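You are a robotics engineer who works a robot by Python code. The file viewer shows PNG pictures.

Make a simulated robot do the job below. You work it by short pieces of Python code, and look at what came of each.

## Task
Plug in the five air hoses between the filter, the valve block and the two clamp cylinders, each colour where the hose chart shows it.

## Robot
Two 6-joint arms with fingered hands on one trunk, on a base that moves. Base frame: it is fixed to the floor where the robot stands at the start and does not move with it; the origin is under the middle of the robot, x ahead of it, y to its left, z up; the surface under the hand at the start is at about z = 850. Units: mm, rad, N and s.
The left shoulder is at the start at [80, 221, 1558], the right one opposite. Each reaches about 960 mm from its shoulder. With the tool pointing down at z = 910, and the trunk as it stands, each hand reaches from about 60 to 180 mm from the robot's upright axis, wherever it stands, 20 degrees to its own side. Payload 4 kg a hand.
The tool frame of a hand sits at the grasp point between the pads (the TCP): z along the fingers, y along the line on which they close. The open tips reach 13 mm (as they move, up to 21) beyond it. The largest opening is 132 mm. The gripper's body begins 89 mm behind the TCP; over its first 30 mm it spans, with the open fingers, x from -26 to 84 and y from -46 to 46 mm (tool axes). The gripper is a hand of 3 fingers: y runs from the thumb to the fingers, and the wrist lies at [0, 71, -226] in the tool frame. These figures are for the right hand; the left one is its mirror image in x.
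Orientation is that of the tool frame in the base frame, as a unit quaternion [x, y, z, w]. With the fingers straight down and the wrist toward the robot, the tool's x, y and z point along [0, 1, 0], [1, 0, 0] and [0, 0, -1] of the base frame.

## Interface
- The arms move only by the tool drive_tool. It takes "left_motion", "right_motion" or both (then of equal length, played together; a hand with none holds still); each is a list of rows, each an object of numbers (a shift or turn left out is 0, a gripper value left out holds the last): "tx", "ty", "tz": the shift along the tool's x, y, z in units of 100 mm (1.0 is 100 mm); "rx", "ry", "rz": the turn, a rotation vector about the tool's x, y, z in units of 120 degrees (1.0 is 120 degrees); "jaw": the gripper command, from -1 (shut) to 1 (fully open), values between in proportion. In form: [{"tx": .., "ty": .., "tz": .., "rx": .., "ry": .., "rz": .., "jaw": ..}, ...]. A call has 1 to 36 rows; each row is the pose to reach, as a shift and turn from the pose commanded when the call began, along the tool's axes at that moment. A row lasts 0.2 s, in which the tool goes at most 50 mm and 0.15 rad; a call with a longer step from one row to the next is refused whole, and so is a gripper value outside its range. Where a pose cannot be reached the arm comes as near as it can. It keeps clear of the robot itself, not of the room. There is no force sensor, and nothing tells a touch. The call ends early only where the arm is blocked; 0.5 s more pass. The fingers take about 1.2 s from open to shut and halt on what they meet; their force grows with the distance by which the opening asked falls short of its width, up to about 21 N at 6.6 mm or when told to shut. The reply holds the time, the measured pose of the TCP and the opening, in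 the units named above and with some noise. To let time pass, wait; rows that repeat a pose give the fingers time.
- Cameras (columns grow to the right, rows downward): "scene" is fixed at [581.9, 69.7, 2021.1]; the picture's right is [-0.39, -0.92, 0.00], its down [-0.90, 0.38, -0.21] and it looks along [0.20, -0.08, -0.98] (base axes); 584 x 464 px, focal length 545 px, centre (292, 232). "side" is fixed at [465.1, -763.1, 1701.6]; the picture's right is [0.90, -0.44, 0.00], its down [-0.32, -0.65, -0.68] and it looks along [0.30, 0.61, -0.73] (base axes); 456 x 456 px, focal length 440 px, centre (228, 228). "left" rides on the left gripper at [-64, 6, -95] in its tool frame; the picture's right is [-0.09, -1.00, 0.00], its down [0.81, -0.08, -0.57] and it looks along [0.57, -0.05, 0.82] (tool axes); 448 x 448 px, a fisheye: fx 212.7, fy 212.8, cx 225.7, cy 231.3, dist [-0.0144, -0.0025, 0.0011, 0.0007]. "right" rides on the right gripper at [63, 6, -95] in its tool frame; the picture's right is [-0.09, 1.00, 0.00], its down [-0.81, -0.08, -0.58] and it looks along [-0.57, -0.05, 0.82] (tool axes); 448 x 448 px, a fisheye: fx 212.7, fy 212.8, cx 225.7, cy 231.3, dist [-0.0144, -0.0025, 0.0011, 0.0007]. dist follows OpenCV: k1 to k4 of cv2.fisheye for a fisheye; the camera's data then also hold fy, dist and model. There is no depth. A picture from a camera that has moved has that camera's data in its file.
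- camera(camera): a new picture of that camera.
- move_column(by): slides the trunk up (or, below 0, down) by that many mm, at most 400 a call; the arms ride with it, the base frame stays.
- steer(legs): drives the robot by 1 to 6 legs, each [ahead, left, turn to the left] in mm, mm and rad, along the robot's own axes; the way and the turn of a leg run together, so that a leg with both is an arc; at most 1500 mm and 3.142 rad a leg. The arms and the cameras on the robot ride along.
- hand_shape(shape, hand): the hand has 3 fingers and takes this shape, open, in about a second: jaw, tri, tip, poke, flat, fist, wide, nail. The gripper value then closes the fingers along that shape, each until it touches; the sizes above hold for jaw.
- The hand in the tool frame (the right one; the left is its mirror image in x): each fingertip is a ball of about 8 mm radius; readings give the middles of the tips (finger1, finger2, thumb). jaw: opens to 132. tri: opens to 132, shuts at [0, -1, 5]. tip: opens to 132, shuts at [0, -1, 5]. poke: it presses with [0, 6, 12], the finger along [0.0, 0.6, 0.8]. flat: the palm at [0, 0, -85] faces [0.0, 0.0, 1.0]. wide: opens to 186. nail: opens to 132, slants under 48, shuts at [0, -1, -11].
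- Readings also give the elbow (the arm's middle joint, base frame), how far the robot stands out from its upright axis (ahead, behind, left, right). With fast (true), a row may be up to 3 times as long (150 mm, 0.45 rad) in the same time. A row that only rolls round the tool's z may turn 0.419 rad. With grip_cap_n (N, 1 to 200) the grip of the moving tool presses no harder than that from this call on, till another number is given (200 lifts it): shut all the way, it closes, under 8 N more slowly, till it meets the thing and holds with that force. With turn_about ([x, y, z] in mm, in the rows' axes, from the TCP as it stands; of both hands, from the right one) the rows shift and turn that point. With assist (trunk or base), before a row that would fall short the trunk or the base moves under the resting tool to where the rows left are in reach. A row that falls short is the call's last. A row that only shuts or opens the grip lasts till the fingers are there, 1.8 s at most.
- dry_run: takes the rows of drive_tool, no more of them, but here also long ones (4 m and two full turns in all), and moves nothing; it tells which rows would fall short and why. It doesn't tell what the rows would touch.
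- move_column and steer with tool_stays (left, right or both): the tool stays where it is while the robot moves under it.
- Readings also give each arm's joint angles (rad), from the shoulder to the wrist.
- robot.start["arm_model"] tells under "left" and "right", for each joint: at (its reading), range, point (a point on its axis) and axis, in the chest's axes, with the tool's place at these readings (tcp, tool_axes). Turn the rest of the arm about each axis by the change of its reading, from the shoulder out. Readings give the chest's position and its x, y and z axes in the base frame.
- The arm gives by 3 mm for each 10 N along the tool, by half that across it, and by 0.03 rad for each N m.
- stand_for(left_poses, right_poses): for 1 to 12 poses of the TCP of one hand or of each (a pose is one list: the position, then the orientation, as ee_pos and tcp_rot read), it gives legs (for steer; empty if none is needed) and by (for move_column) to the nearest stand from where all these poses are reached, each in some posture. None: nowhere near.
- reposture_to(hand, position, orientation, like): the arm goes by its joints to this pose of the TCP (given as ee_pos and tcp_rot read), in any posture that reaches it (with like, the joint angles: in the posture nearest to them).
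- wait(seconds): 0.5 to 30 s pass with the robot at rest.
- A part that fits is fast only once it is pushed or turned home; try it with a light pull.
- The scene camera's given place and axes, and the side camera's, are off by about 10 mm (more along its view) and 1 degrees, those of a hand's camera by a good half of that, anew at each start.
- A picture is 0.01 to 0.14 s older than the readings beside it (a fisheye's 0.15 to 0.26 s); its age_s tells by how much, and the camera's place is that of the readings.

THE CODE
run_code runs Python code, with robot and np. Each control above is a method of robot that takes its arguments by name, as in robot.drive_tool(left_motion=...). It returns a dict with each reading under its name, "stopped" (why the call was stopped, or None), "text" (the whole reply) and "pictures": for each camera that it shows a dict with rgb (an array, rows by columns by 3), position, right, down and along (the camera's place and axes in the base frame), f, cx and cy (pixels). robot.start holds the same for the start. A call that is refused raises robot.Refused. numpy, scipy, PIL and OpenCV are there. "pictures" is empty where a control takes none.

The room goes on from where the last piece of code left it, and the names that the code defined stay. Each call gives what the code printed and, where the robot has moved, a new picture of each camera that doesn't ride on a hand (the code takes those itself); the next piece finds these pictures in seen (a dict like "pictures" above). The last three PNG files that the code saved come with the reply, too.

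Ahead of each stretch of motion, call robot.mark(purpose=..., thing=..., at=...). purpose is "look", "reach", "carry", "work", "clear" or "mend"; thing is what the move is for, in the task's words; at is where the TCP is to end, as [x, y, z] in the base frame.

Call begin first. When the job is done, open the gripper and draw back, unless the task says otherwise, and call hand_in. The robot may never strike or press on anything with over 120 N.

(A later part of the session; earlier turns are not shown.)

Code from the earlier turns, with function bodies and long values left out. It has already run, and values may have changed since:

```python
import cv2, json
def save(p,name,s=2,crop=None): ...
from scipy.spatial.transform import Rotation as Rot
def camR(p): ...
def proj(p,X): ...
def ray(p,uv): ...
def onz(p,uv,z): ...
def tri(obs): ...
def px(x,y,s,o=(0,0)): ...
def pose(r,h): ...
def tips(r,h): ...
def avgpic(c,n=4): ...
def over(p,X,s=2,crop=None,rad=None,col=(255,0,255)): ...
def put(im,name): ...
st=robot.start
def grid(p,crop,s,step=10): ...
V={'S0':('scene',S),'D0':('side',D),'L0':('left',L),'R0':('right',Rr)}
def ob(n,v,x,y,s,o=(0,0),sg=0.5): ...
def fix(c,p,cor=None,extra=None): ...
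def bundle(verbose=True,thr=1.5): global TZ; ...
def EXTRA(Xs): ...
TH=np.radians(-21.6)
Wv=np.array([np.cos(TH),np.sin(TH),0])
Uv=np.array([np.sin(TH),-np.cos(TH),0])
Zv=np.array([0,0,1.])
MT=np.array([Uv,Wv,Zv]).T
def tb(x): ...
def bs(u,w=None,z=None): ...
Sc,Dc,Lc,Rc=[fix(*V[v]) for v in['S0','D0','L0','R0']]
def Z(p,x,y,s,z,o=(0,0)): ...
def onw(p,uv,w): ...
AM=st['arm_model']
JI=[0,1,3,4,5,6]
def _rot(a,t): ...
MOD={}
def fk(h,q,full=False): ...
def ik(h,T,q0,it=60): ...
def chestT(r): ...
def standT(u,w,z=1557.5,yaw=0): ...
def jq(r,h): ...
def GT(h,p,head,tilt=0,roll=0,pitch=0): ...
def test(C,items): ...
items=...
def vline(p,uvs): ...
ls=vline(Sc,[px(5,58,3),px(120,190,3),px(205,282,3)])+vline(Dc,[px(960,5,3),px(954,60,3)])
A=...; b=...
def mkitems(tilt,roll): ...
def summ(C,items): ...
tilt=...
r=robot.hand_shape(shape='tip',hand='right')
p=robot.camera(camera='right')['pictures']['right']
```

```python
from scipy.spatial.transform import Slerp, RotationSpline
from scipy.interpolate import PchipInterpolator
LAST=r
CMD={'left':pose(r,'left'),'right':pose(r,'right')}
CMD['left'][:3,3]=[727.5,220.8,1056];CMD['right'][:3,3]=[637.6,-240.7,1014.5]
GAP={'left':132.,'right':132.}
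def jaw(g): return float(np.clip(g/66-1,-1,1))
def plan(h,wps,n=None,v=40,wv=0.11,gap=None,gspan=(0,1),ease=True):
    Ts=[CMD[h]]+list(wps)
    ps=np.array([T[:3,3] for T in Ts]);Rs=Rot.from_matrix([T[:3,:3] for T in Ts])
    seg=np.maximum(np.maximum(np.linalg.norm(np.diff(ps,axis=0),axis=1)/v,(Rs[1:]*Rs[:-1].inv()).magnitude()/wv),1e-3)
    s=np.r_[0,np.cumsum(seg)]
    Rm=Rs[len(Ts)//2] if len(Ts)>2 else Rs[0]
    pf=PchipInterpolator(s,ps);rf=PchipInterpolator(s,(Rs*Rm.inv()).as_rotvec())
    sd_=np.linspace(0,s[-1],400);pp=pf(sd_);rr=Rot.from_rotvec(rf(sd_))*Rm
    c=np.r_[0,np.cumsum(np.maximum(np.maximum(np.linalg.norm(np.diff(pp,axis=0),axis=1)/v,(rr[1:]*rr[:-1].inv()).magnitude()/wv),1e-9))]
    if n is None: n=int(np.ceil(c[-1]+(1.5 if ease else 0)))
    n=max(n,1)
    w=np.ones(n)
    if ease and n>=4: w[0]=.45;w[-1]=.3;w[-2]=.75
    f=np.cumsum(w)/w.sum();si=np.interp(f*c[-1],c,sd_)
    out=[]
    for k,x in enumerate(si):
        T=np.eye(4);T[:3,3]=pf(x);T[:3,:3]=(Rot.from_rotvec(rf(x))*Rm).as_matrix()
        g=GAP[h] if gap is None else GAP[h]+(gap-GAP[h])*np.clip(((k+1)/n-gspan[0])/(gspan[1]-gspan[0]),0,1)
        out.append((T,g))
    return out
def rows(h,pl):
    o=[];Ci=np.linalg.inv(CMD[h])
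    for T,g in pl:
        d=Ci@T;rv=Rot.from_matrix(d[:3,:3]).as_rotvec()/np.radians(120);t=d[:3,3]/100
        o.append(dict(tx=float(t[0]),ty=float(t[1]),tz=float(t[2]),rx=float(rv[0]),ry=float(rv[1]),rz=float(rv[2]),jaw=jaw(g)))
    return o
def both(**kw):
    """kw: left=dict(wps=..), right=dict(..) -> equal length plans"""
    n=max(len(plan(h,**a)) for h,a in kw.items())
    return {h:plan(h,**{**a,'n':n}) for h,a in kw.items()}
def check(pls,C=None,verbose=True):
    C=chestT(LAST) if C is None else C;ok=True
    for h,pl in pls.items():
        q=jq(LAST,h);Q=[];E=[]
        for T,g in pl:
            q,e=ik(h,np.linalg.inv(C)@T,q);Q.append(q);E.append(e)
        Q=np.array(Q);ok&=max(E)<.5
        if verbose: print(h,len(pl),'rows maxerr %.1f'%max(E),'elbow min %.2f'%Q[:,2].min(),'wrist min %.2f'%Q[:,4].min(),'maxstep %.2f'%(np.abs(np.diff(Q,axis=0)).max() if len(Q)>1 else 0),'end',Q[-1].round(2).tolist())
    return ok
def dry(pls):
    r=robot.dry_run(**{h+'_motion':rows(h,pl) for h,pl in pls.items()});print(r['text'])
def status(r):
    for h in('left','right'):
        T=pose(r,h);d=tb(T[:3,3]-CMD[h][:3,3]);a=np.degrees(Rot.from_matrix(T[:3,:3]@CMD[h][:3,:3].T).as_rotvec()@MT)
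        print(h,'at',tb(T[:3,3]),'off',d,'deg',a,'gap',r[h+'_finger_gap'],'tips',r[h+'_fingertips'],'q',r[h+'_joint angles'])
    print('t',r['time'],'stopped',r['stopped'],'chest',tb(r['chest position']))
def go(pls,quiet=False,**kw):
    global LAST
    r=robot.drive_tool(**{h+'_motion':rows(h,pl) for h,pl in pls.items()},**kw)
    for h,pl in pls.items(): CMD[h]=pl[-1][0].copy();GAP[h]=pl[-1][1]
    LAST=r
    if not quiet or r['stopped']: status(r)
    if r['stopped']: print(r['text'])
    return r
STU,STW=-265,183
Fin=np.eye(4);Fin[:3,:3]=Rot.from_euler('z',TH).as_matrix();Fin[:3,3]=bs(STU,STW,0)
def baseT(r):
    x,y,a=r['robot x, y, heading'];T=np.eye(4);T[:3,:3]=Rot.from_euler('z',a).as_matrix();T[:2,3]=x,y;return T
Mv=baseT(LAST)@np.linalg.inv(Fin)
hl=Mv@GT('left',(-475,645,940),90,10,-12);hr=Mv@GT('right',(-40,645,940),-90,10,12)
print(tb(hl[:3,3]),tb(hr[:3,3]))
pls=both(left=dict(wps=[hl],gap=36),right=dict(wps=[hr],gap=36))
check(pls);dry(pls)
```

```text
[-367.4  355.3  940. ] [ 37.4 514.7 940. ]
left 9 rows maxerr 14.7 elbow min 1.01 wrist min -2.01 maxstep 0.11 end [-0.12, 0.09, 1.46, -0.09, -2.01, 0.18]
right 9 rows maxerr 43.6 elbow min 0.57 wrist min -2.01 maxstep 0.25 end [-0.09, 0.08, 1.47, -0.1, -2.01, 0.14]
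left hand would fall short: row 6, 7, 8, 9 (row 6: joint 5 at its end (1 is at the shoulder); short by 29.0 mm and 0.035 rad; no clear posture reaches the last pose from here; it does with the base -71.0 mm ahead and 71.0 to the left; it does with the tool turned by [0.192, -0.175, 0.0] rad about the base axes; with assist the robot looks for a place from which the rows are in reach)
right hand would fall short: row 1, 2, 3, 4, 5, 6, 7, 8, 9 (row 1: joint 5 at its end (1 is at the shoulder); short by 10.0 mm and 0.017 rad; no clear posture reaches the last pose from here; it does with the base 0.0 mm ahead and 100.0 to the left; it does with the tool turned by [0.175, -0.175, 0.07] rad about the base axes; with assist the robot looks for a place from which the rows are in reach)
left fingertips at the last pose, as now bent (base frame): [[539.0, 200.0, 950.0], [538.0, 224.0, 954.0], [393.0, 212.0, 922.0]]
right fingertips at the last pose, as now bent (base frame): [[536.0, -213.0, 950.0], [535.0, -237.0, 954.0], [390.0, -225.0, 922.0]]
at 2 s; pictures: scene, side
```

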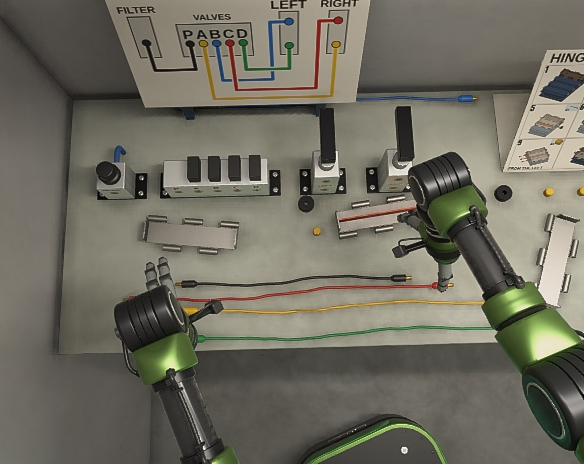

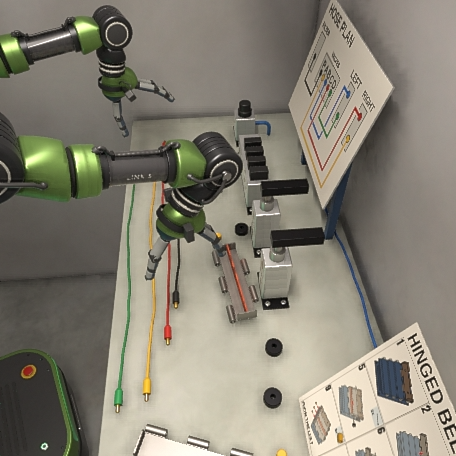

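```python
CF=standT(STU,STW,1587)
def minroll(h,p,head,tilt,C=CF,lim=-1.96):
    sg=-1 if h=='left' else 1
    for ro in range(0,70,2):
        q,e=ik(h,np.linalg.inv(C)@GT(h,p,head,tilt,sg*ro),[0,.5,1,-.3,-1.7,-.3])
        if e<.5 and q[4]>lim: return ro
for tilt in(0,20):
  for h,u,hd in(('left',-480,90),('left',-480,45),('left',-480,0),('right',170,-90)):
    print(tilt,h,hd,[(w,[minroll(h,(u,w,z),hd,tilt) for z in(866,890,920,960,1020)]) for w in(535,593,650,720)])
```

```text
0 left 90 [(535, [6, 10, 16, 22, 30]), (593, [4, 10, 16, 22, 30]), (650, [0, 8, 16, 22, 32]), (720, [2, 0, 8, 20, 30])]
0 left 45 [(535, [0, 2, 8, 14, 26]), (593, [0, 0, 8, 16, 26]), (650, [0, 0, 4, 14, 28]), (720, [0, 0, 0, 8, 24])]
0 left 0 [(535, [0, 0, 0, 0, 0]), (593, [0, 0, 0, 0, 0]), (650, [0, 0, 0, 0, 0]), (720, [0, 0, 0, 0, 0])]
0 right -90 [(535, [0, 2, 10, 18, 28]), (593, [0, 0, 10, 18, 30]), (650, [0, 0, 6, 18, 30]), (720, [12, 6, 2, 10, 26])]
20 left 90 [(535, [8, 12, 18, 24, 32]), (593, [6, 12, 18, 24, 34]), (650, [0, 8, 16, 24, 34]), (720, [6, 2, 0, 20, 32])]
20 left 45 [(535, [0, 0, 2, 8, 16]), (593, [0, 0, 0, 8, 18]), (650, [0, 0, 0, 6, 16]), (720, [0, 0, 0, 0, 14])]
20 left 0 [(535, [0, 0, 0, 0, 0]), (593, [0, 0, 0, 0, 0]), (650, [0, 0, 0, 0, 0]), (720, [0, 0, 0, 0, 0])]
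20 right -90 [(535, [0, 0, 4, 12, 20]), (593, [0, 0, 4, 12, 24]), (650, [0, 0, 0, 12, 24]), (720, [8, 4, 0, 4, 22])]
at 2 s; pictures: none, as the robot has not moved
```

```python
def jway(h,T,k=6,frm=None,q0=None):
    C=chestT(LAST);Ci=np.linalg.inv(C);frm=CMD[h] if frm is None else frm
    qa,ea=ik(h,Ci@frm,jq(LAST,h) if q0 is None else q0);qb,eb=ik(h,Ci@T,qa)
    if eb>.5: print('jway: end not reachable',h,eb)
    Ta=C@fk(h,qa);dp=frm[:3,3]-Ta[:3,3];dr=Rot.from_matrix(frm[:3,:3]@Ta[:3,:3].T).as_rotvec()
    o=[]
    for s in np.linspace(0,1,k+1)[1:-1]:
        M=C@fk(h,qa+(qb-qa)*s);M[:3,3]+=dp*(1-s);M[:3,:3]=Rot.from_rotvec(dr*(1-s)).as_matrix()@M[:3,:3];o.append(M)
    return o+[T]
hl=Mv@GT('left',(-475,645,930),90,10,-21);hr=Mv@GT('right',(-40,645,930),-90,10,21)
mid=CMD['right'].copy();mid[:3,3]+=[-45,3,-12];mid[:3,:3]=Rot.from_rotvec([0,-.33,0]).as_matrix()@mid[:3,:3]
pls=both(left=dict(wps=jway('left',hl),gap=36),right=dict(wps=jway('right',hr),gap=36))
check(pls);dry(pls)
for h in pls: print([tb(T[:3,3]).round().tolist() for T,g in pls[h]])
```

```text
left 9 rows maxerr 0.0 elbow min 0.98 wrist min -1.89 maxstep 0.09 end [-0.13, -0.01, 1.54, -0.09, -1.89, 0.21]
right 9 rows maxerr 0.0 elbow min 0.42 wrist min -1.95 maxstep 0.17 end [-0.09, -0.01, 1.55, -0.11, -1.88, 0.17]
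every row is in reach
left fingertips at the last pose, as now bent (base frame): [[537.0, 200.0, 951.0], [535.0, 224.0, 955.0], [397.0, 212.0, 900.0]]
right fingertips at the last pose, as now bent (base frame): [[534.0, -213.0, 951.0], [532.0, -237.0, 955.0], [394.0, -225.0, 901.0]]
[[-466.0, 584.0, 1044.0], [-450.0, 557.0, 1020.0], [-435.0, 528.0, 998.0], [-420.0, 497.0, 979.0], [-406.0, 464.0, 962.0], [-392.0, 430.0, 948.0], [-379.0, 394.0, 938.0], [-371.0, 367.0, 932.0], [-367.0, 355.0, 930.0]]
[[-11.0, 677.0, 1002.0], [-11.0, 663.0, 976.0], [-8.0, 645.0, 954.0], [-2.0, 622.0, 937.0], [5.0, 596.0, 926.0], [15.0, 569.0, 922.0], [26.0, 542.0, 923.0], [34.0, 522.0, 927.0], [37.0, 515.0, 930.0]]
at 2 s; pictures: scene, side
```

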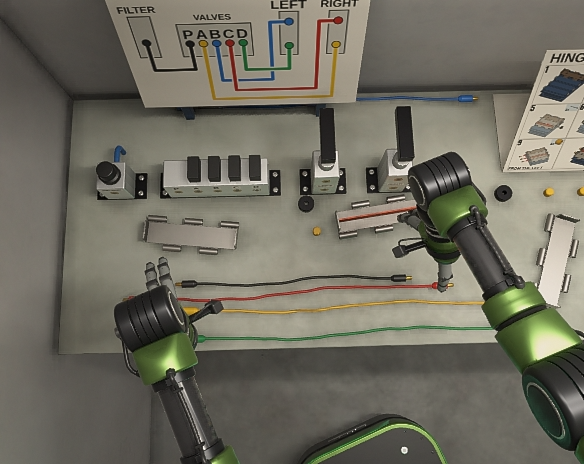

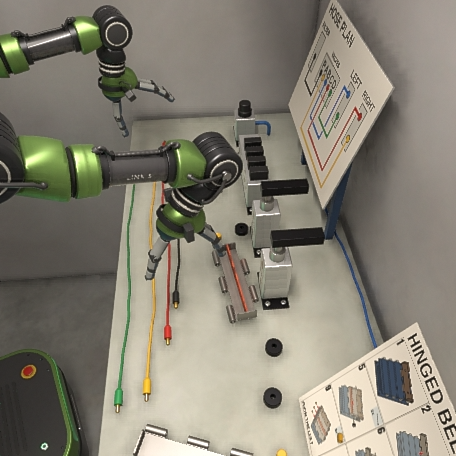

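```python
def snap(c,name=None,n=3):
    ps=[robot.camera(camera=c)['pictures'][c] for _ in range(n)]
    p=dict(ps[-1]);p['rgb']=np.mean([q['rgb'] for q in ps],0).round().astype(np.uint8)
    p['position']=np.mean([q['position'] for q in ps],0);p['spread']=np.std([q['position'] for q in ps],0)
    if c in CMD: p['cmd']=CMD[c].copy();p['meas']=pose(LAST,c)
    if name: V[name]=(c,p)
    return p
R1=snap('right','R1');L1=snap('left','L1')
r=go(pls)
L2=snap('left','L2');R2=snap('right','R2')
print(L2['spread'],R2['spread'])
put(np.hstack([cv2.resize(p['rgb'],None,fx=2,fy=2,interpolation=cv2.INTER_CUBIC) for p in(L2,R2)]),'a.png')
```

```text
left at [-367.7  354.2  932.9] off [-0.3 -1.1  2.9] deg [ 0.1 -0.4 -0.2] gap 36.0 tips [[-11.2, 25.1, 4.9], [11.4, 26.3, 4.9], [0.0, -27.2, 4.2]] q [-0.127, -0.019, 0.0, 1.571, -0.093, -1.899, 0.197]
right at [ 38.6 513.5 931.3] off [ 1.2 -1.2  1.3] deg [ 0.2  0.1 -0.1] gap 36.3 tips [[12.1, 25.0, 4.7], [-13.2, 24.6, 5.2], [0.5, -26.9, 4.3]] q [-0.094, -0.028, 0.0, 1.576, -0.106, -1.892, 0.171]
t 4.8 stopped None chest [  -1.9    2.9 1586.6]
[0. 0. 0.] [0. 0. 0.]
at 5 s; pictures: scene, side, a.png
```

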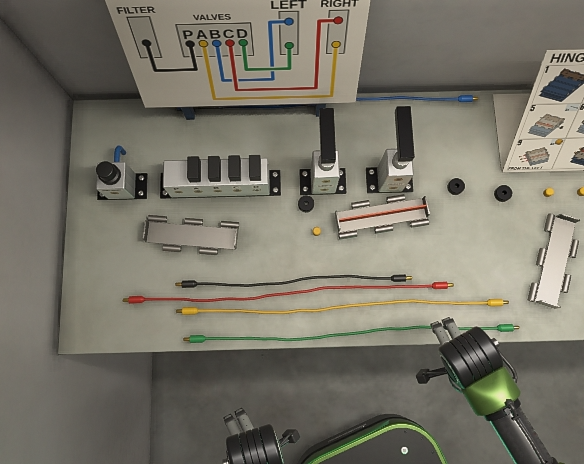

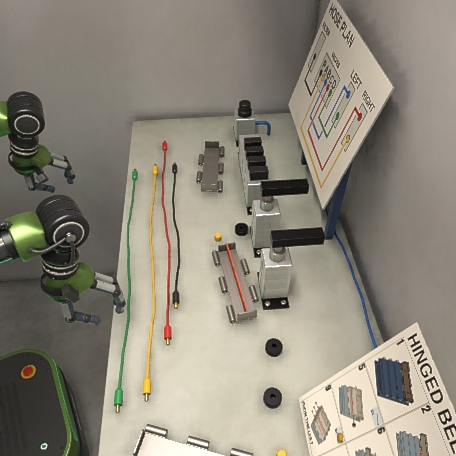

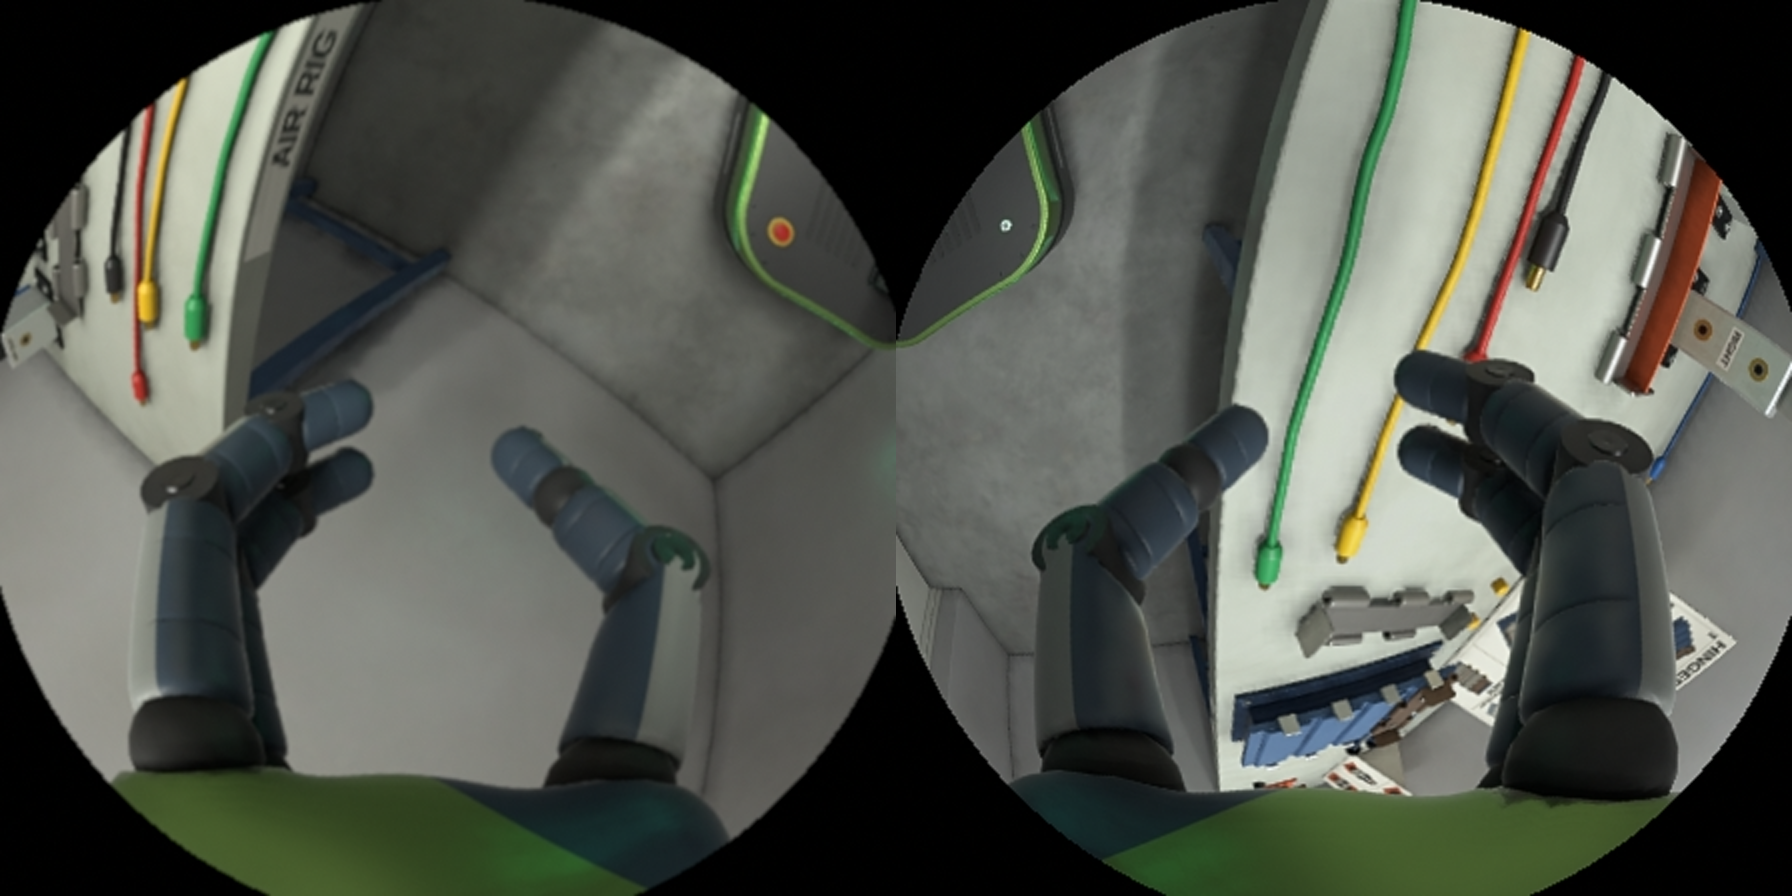

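```python
S1=snap('scene','S1');D1=snap('side','D1')
def GT(h,p,head,tilt=8,roll=0,pitch=0,yaw=5):
    """roll>0 leans the hand toward the thumb side (relieves the wrist); yaw>0 swings the fingers back along the hose"""
    sg=1 if h=='left' else -1
    a=np.radians(head);d=np.cos(a)*Wv-np.sin(a)*Uv
    x=d*sg;z=-Zv;y=np.cross(z,x);R=np.array([x,y,z]).T;side=np.cross(Zv,d)
    R=(Rot.from_rotvec(side*np.radians(pitch))*Rot.from_rotvec(-sg*d*np.radians(roll))*Rot.from_rotvec(-side*np.radians(tilt))*Rot.from_rotvec(-sg*Zv*np.radians(yaw))).as_matrix()@R
    T=np.eye(4);T[:3,:3]=R;T[:3,3]=bs(p);return T
def mkitems(tilt,roll,rp=0):
    it=[(n,'left',GT('left',(u,w,867),90,tilt,roll)) for n,u,w in[('kL',-474,651),('rL',-585,620),('yL',-472,593),('gL',-457,535)]]
    it+=[(n,'right',GT('right',(u,w,867),-90,tilt,roll)) for n,u,w in[('kR',-38,648),('rR',50,631),('yR',163,591),('gR',180,537)]]
    it+=[(n,'left',GT('left',(u,826,z),0,tilt,rp)) for n,u,z in[('F',-634,912),('P',-499,905),('A',-457,905),('C',-374,905),('D',-332,905)]]
    it+=[(n,'right',GT('right',(u,826,z),0,tilt,rp)) for n,u,z in[('P',-499,905),('LL',-186,892),('LU',-186,953),('RL',-36,892),('RU',-36,953)]]
    return it
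for u,w in[(-265,230),(-265,260),(-265,290),(-200,290),(-330,260),(-400,290),(-440,330)]:
    print((u,w),summ(standT(u,w,1587),mkitems(8,5)))
put(np.hstack([grid(R2,(100,70,448,330),4)]),'a.png')
put(np.hstack([grid(D1,(0,80,140,340),5),grid(S1,(400,204,540,464),5)]),'b.png')
```

```text
(-265, 230) kL:-1.94 rL:-1.91 yL:-1.97 gL:-1.97 kR:-1.94 rR:-1.91 yR:-1.81 gR:-1.77 F:1.00 P:0.99 A:0.95 C:0.81 D:0.68 P:E113 LL:0.60 LU:0.98 RL:0.91 RU:1.19
(-265, 260) kL:-1.96 rL:-1.91 yL:-1.97 gL:-1.96 kR:-1.96 rR:-1.92 yR:-1.80 gR:-1.74 F:1.14 P:1.13 A:1.10 C:0.98 D:0.88 P:E114 LL:0.82 LU:1.12 RL:1.06 RU:1.32
(-265, 290) kL:-1.97 rL:-1.91 yL:-1.97 gL:-1.94 kR:-1.97 rR:-1.92 yR:-1.78 gR:-1.71 F:1.26 P:1.25 A:1.22 C:1.11 D:1.03 P:E98 LL:0.98 LU:1.25 RL:1.19 RU:1.43
(-200, 290) kL:-1.94 rL:-1.84 yL:-1.93 gL:-1.91 kR:-1.97 rR:-1.96 yR:-1.85 gR:-1.78 F:1.20 P:1.26 A:1.26 C:1.20 D:1.15 P:E140 LL:0.78 LU:1.10 RL:1.13 RU:1.37
(-330, 260) kL:-1.96 rL:-1.95 yL:-1.97 gL:-1.96 kR:-1.93 rR:-1.86 yR:-1.72 gR:-1.67 F:1.17 P:1.07 A:1.01 C:0.81 D:0.63 P:E75 LL:0.97 LU:1.24 RL:1.08 RU:1.33
(-400, 290) kL:-1.95 rL:-1.98 yL:-1.95 gL:-1.91 kR:-1.88 rR:-1.78 yR:-1.62 gR:-1.56 F:1.28 P:1.10 A:1.00 C:0.71 D:0.37 P:E20 LL:1.18 LU:1.42 RL:1.19 RU:1.42
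(-440, 330) kL:-1.93 rL:-1.97 yL:-1.91 gL:-1.85 kR:-1.82 rR:-1.71 yR:-1.54 gR:-1.47 F:1.39 P:1.17 A:1.07 C:0.75 D:0.41 P:0.77 LL:1.35 LU:1.57 RL:1.30 RU:1.52
at 5 s; pictures: a.png, b.png
```

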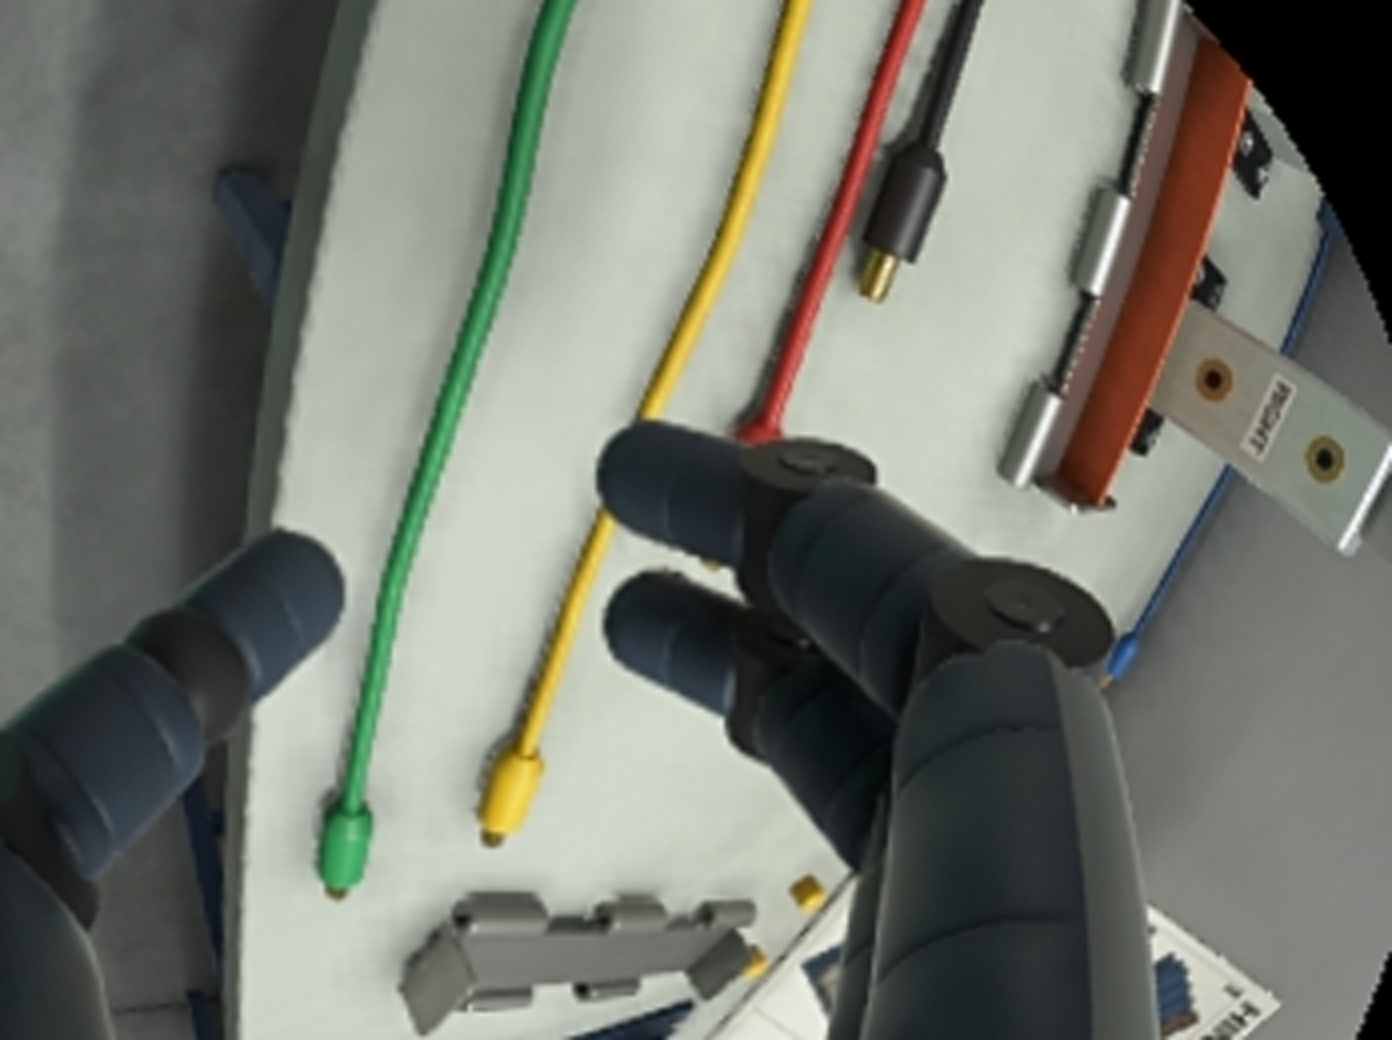

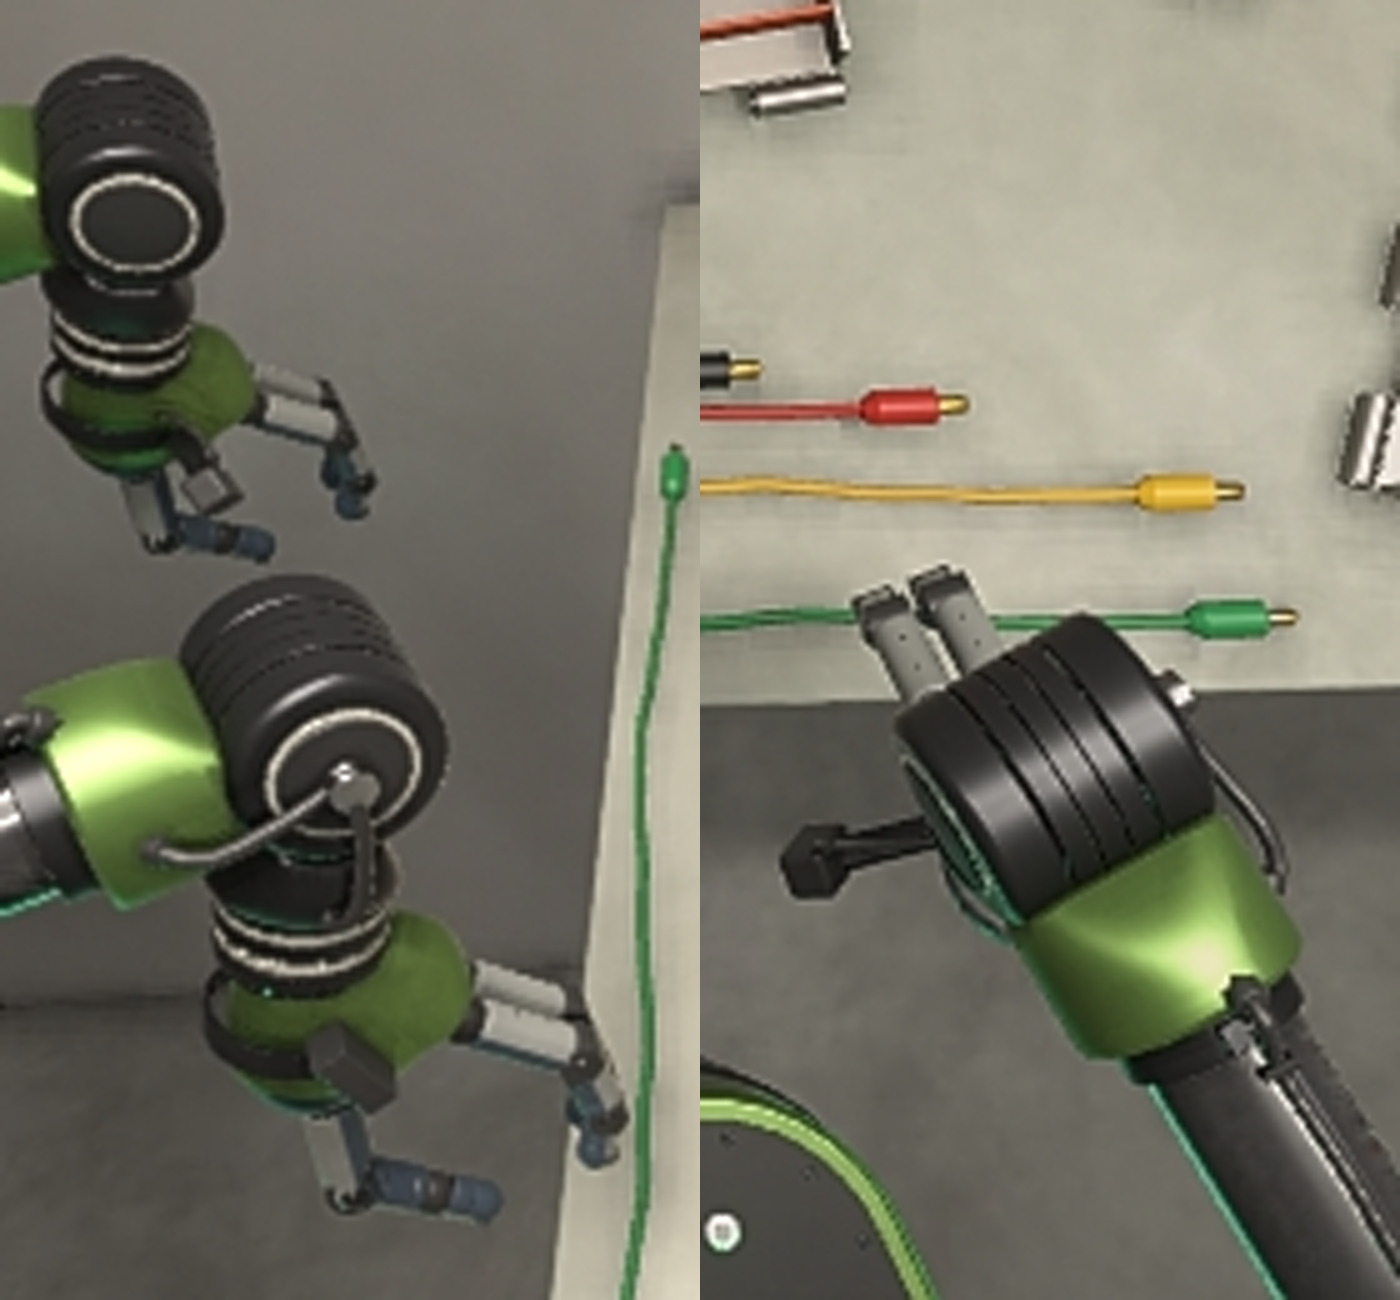

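```python
L2c=fix('left',L2);R2c=fix('right',R2)
print('left leg foot',[Z(L2c,*q,2,0) for q in[(447,250),(449,262),(440,275)]],'rear leg',Z(L2c,316,186,2,0))
print('right leg foot',[Z(R2c,*q,4,0,(100,70)) for q in[(215,185),(235,168),(262,180)]])
print('wall floor',[Z(L2c,*q,2,0) for q in[(520,320),(620,395),(715,480)]])
print('estop',tb(tri([(Dc,px(86,1115,3)),(R2c,px(1006-896,226,2))])[0]),tri([(Dc,px(133,1338,3)),(R2c,px(1006-896,226,2)),(Sc,px(1212,1351,3))]))
for z in (200,250,300): print(z,[(onz(Sc,px(*q,3),z)[:2]).round().tolist() for q in[(1170,1240),(1060,1275),(915,1355),(1290,1290),(1338,1380)]],[(onz(L2c,px(*q,2),z)[:2]).round().tolist() for q in[(745,100),(727,200),(745,265),(800,305),(870,345)]])
print('table edge under',tb(onw(L2c,px(330,100,2),510)),tb(onw(L2c,px(290,60,2),510)),tb(onw(L2c,px(268,256,2),510)),tb(onw(L2c,px(243,262,2),510)))
for u,w,yaw,rp in[(-380,280,0,15),(-380,280,0,25),(-360,270,0,25),(-340,270,0,25),(-360,270,8,15)]:
    C=standT(u,w,1587,np.radians(yaw))
    print((u,w,yaw,rp),summ(C,mkitems(8,5)),summ(C,[('Proll','right',GT('right',(-499,815,905),0,8,rp))]))
```

```text
left leg foot [array([-711.6,  599. ,    0. ]), array([-738.2,  579. ,    0. ]), array([-785.1,  583.6,    0. ])] rear leg [-729.7 1039.5    0. ]
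right leg foot [array([138.9, 571.8,   0. ]), array([116.5, 591.8,   0. ]), array([128.4, 625.9,   0. ])]
wall floor [array([-765.8,  341.7,    0. ]), array([-764.7,    7.3,    0. ]), array([-767.9, -406.8,    0. ])]
estop [ 29.2 306.3 671.1] (array([ 153.3, -140.1,  267. ]), [array([-0.9,  0.2]), array([ 0.9, -1.6]), array([1.5, 0. ])])
200 [[258.0, -151.0], [272.0, -28.0], [260.0, 145.0], [161.0, -246.0], [61.0, -253.0]] [[255.0, -77.0], [244.0, 124.0], [173.0, 227.0], [34.0, 249.0], [-166.0, 242.0]]
250 [[266.0, -145.0], [280.0, -26.0], [268.0, 143.0], [173.0, -238.0], [75.0, -244.0]] [[266.0, -64.0], [256.0, 124.0], [189.0, 221.0], [59.0, 241.0], [-129.0, 235.0]]
300 [[275.0, -139.0], [289.0, -23.0], [277.0, 141.0], [184.0, -229.0], [89.0, -235.0]] [[277.0, -52.0], [268.0, 124.0], [205.0, 215.0], [83.0, 234.0], [-92.0, 228.0]]
table edge under [-318.   510.   803.1] [-296.   510.   846.8] [-424.6  510.   816.8] [-420.   510.   840.7]
(-380, 280, 0, 15) kL:-1.95 rL:-1.97 yL:-1.96 gL:-1.93 kR:-1.89 rR:-1.80 yR:-1.65 gR:-1.59 F:1.25 P:1.09 A:1.00 C:0.74 D:0.47 P:E36 LL:1.12 LU:1.37 RL:1.16 RU:1.40 Proll:0.58
(-380, 280, 0, 25) kL:-1.95 rL:-1.97 yL:-1.96 gL:-1.93 kR:-1.89 rR:-1.80 yR:-1.65 gR:-1.59 F:1.25 P:1.09 A:1.00 C:0.74 D:0.47 P:E36 LL:1.12 LU:1.37 RL:1.16 RU:1.40 Proll:0.80
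(-360, 270, 0, 25) kL:-1.96 rL:-1.97 yL:-1.97 gL:-1.94 kR:-1.91 rR:-1.83 yR:-1.68 gR:-1.62 F:1.21 P:1.08 A:1.00 C:0.76 D:0.53 P:E53 LL:1.06 LU:1.31 RL:1.12 RU:1.37 Proll:0.62
(-340, 270, 0, 25) kL:-1.96 rL:-1.96 yL:-1.97 gL:-1.95 kR:-1.93 rR:-1.85 yR:-1.70 gR:-1.65 F:1.22 P:1.10 A:1.04 C:0.83 D:0.66 P:E64 LL:1.03 LU:1.29 RL:1.13 RU:1.37 Proll:0.46
(-360, 270, 8, 15) kL:-1.94 rL:-1.96 yL:-1.96 gL:-1.95 kR:-1.90 rR:-1.80 yR:-1.65 gR:-1.58 F:1.08 P:0.91 A:0.81 C:0.40 D:E19 P:E29 LL:1.20 LU:1.43 RL:1.24 RU:1.47 Proll:0.69
at 5 s; pictures: none, as the robot has not moved
```

```python
def leg(u,w,yaw=0):
    B=baseT(LAST);d=B[:3,:3].T@(bs(u,w,0)-B[:3,3]);th=TH+yaw-LAST['robot x, y, heading'][2]
    Vm=np.eye(2) if abs(th)<1e-4 else np.array([[np.sin(th),-(1-np.cos(th))],[1-np.cos(th),np.sin(th)]])/th
    v=np.linalg.solve(Vm,d[:2]);return [float(v[0]),float(v[1]),float(th)]
def drive(legs,stay=None):
    global LAST
    B0=baseT(LAST)
    r=robot.steer(legs=legs,**({'tool_stays':stay} if stay else {}));LAST=r
    for h in CMD:
        if stay not in(h,'both'): CMD[h]=baseT(r)@np.linalg.inv(B0)@CMD[h]
    status(r);print('base',tb(baseT(r)[:3,3]),'yaw',round(np.degrees(r['robot x, y, heading'][2]-TH),2))
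    return r
robot.mark(purpose='reach',thing='black hose',at=bs(-475,645,930).round().tolist())
lg=leg(-265,183);print(lg)
r=drive([lg])
L3=snap('left','L3');R3=snap('right','R3')
def pair(a,b,name='a.png',s=2): put(np.hstack([cv2.resize(p['rgb'],None,fx=s,fy=s,interpolation=cv2.INTER_CUBIC) for p in(a,b)]),name)
pair(L3,R3)
```

```text
[227.69774544121356, 225.28998801539518, -0.3749911184307752]
left at [-474.2  645.6  931.2] off [-1.8  6.5  1.2] deg [ 0.  -0.2 -0.4] gap 36.0 tips [[-11.2, 25.1, 4.9], [11.4, 26.3, 4.9], [0.0, -27.2, 4.2]] q [-0.127, -0.019, 0.0, 1.567, -0.093, -1.897, 0.197]
right at [-38.9 643.7 932.5] off [-1.4  5.1  2.5] deg [-0.   0.  -0.1] gap 36.3 tips [[12.1, 25.0, 4.7], [-13.2, 24.6, 5.2], [0.5, -26.9, 4.3]] q [-0.094, -0.028, 0.0, 1.574, -0.106, -1.892, 0.171]
t 7.5 stopped None chest [-263.6  182.7 1586.2]
base [-263.   176.8    0. ] yaw -0.06
at 7 s; pictures: scene, side, a.png
```

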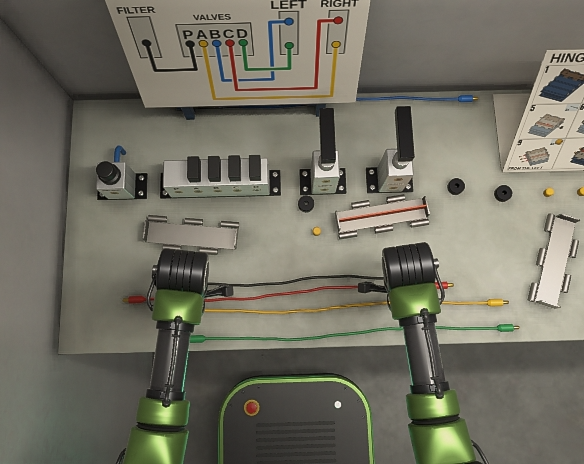

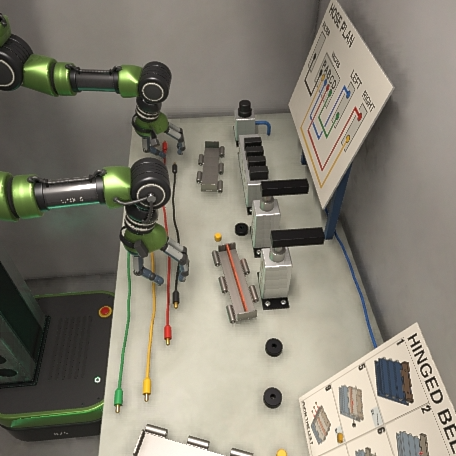

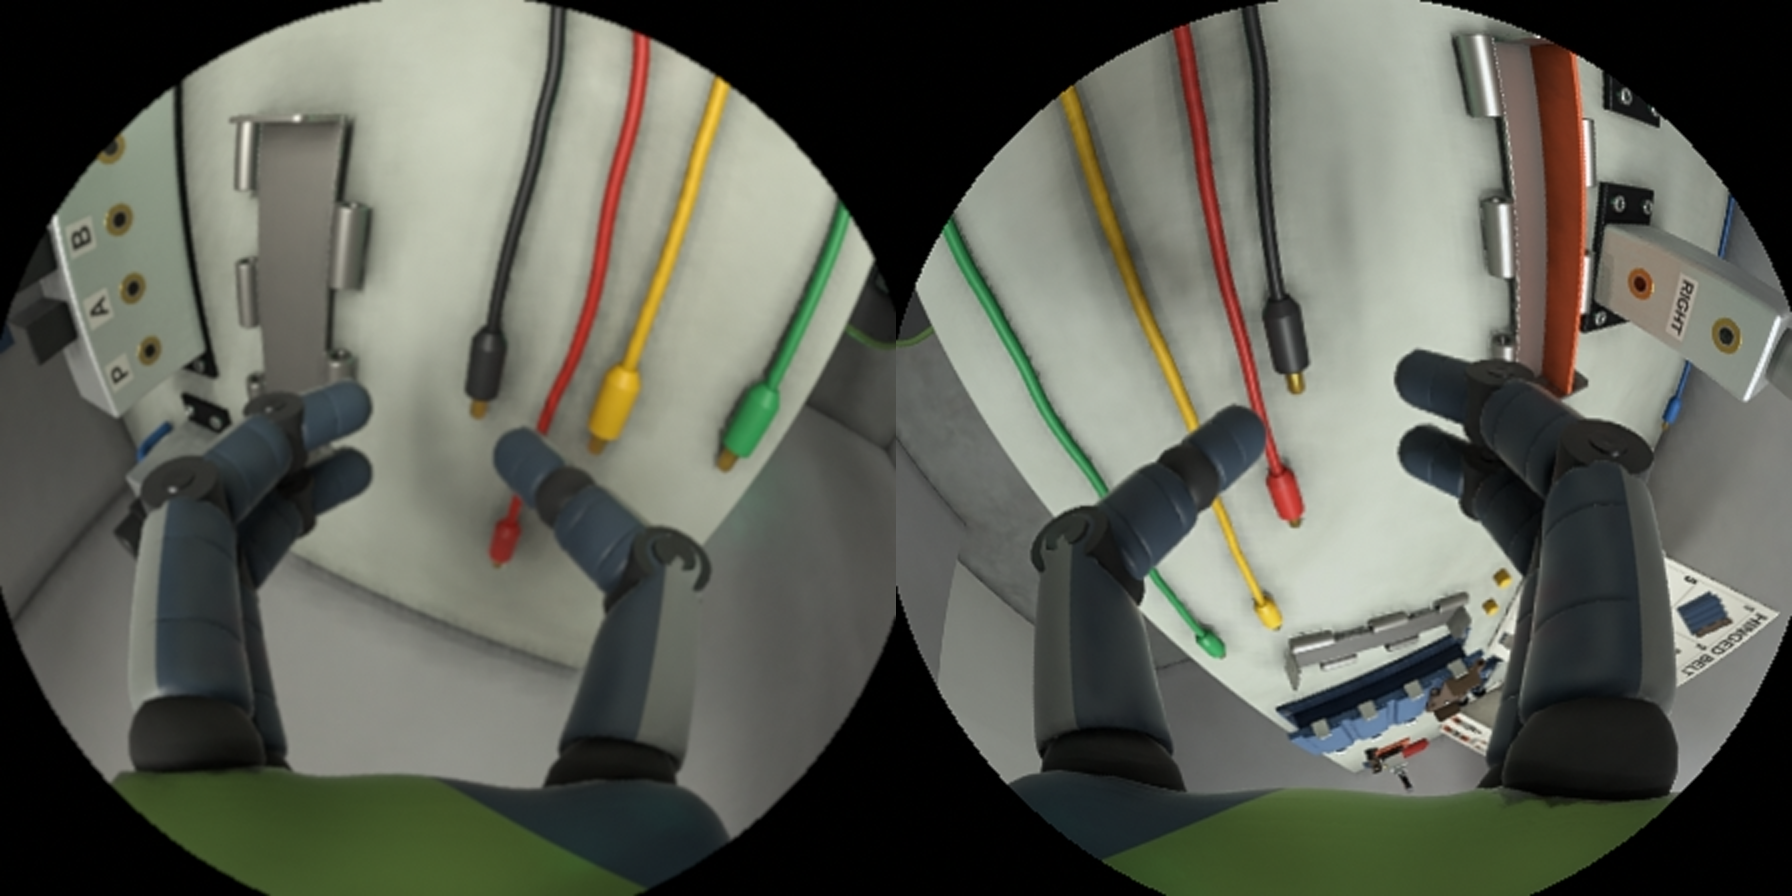

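```python
def baseT(r):
    C=chestT(r);a=np.arctan2(C[1,0],C[0,0]);T=np.eye(4);T[:3,:3]=Rot.from_euler('z',a).as_matrix();T[:2,3]=C[:2,3]-T[:2,:2]@[5.8,0];return T
for h in CMD: CMD[h][:3,3]=pose(LAST,h)[:3,3]-[0,0,1]
print(summ(standT(-390,285,1587),[(h,h,CMD[h]) for h in CMD]))
r=drive([leg(-390,285)],'both')
L4=snap('left','L4');R4=snap('right','R4')
put(grid(L3,(20,0,420,300),4),'a.png');put(grid(R3,(100,20,448,330),4),'b.png');pair(L4,R4,'c.png')
```

```text
left:-1.90 right:-1.81
left at [-473.7  645.5  931.8] off [ 0.5 -0.   1.6] deg [ 0.  -0.2 -0.4] gap 36.0 tips [[-11.2, 25.1, 4.9], [11.4, 26.3, 4.9], [0.0, -27.2, 4.2]] q [-0.586, -0.171, 0.0, 1.721, 0.077, -1.901, 0.682]
right at [-38.1 642.4 931.9] off [ 0.7 -1.3  0.4] deg [ 0.1  0.1 -0.1] gap 36.3 tips [[12.1, 25.0, 4.7], [-13.2, 24.6, 5.2], [0.5, -26.9, 4.3]] q [0.34, -0.274, 0.0, 1.808, -0.243, -1.801, -0.271]
t 11.6 stopped None chest [-388.6  289.7 1587. ]
base [-388.6  283.9    0. ] yaw -0.23
at 12 s; pictures: scene, side, a.png, b.png, c.png
```

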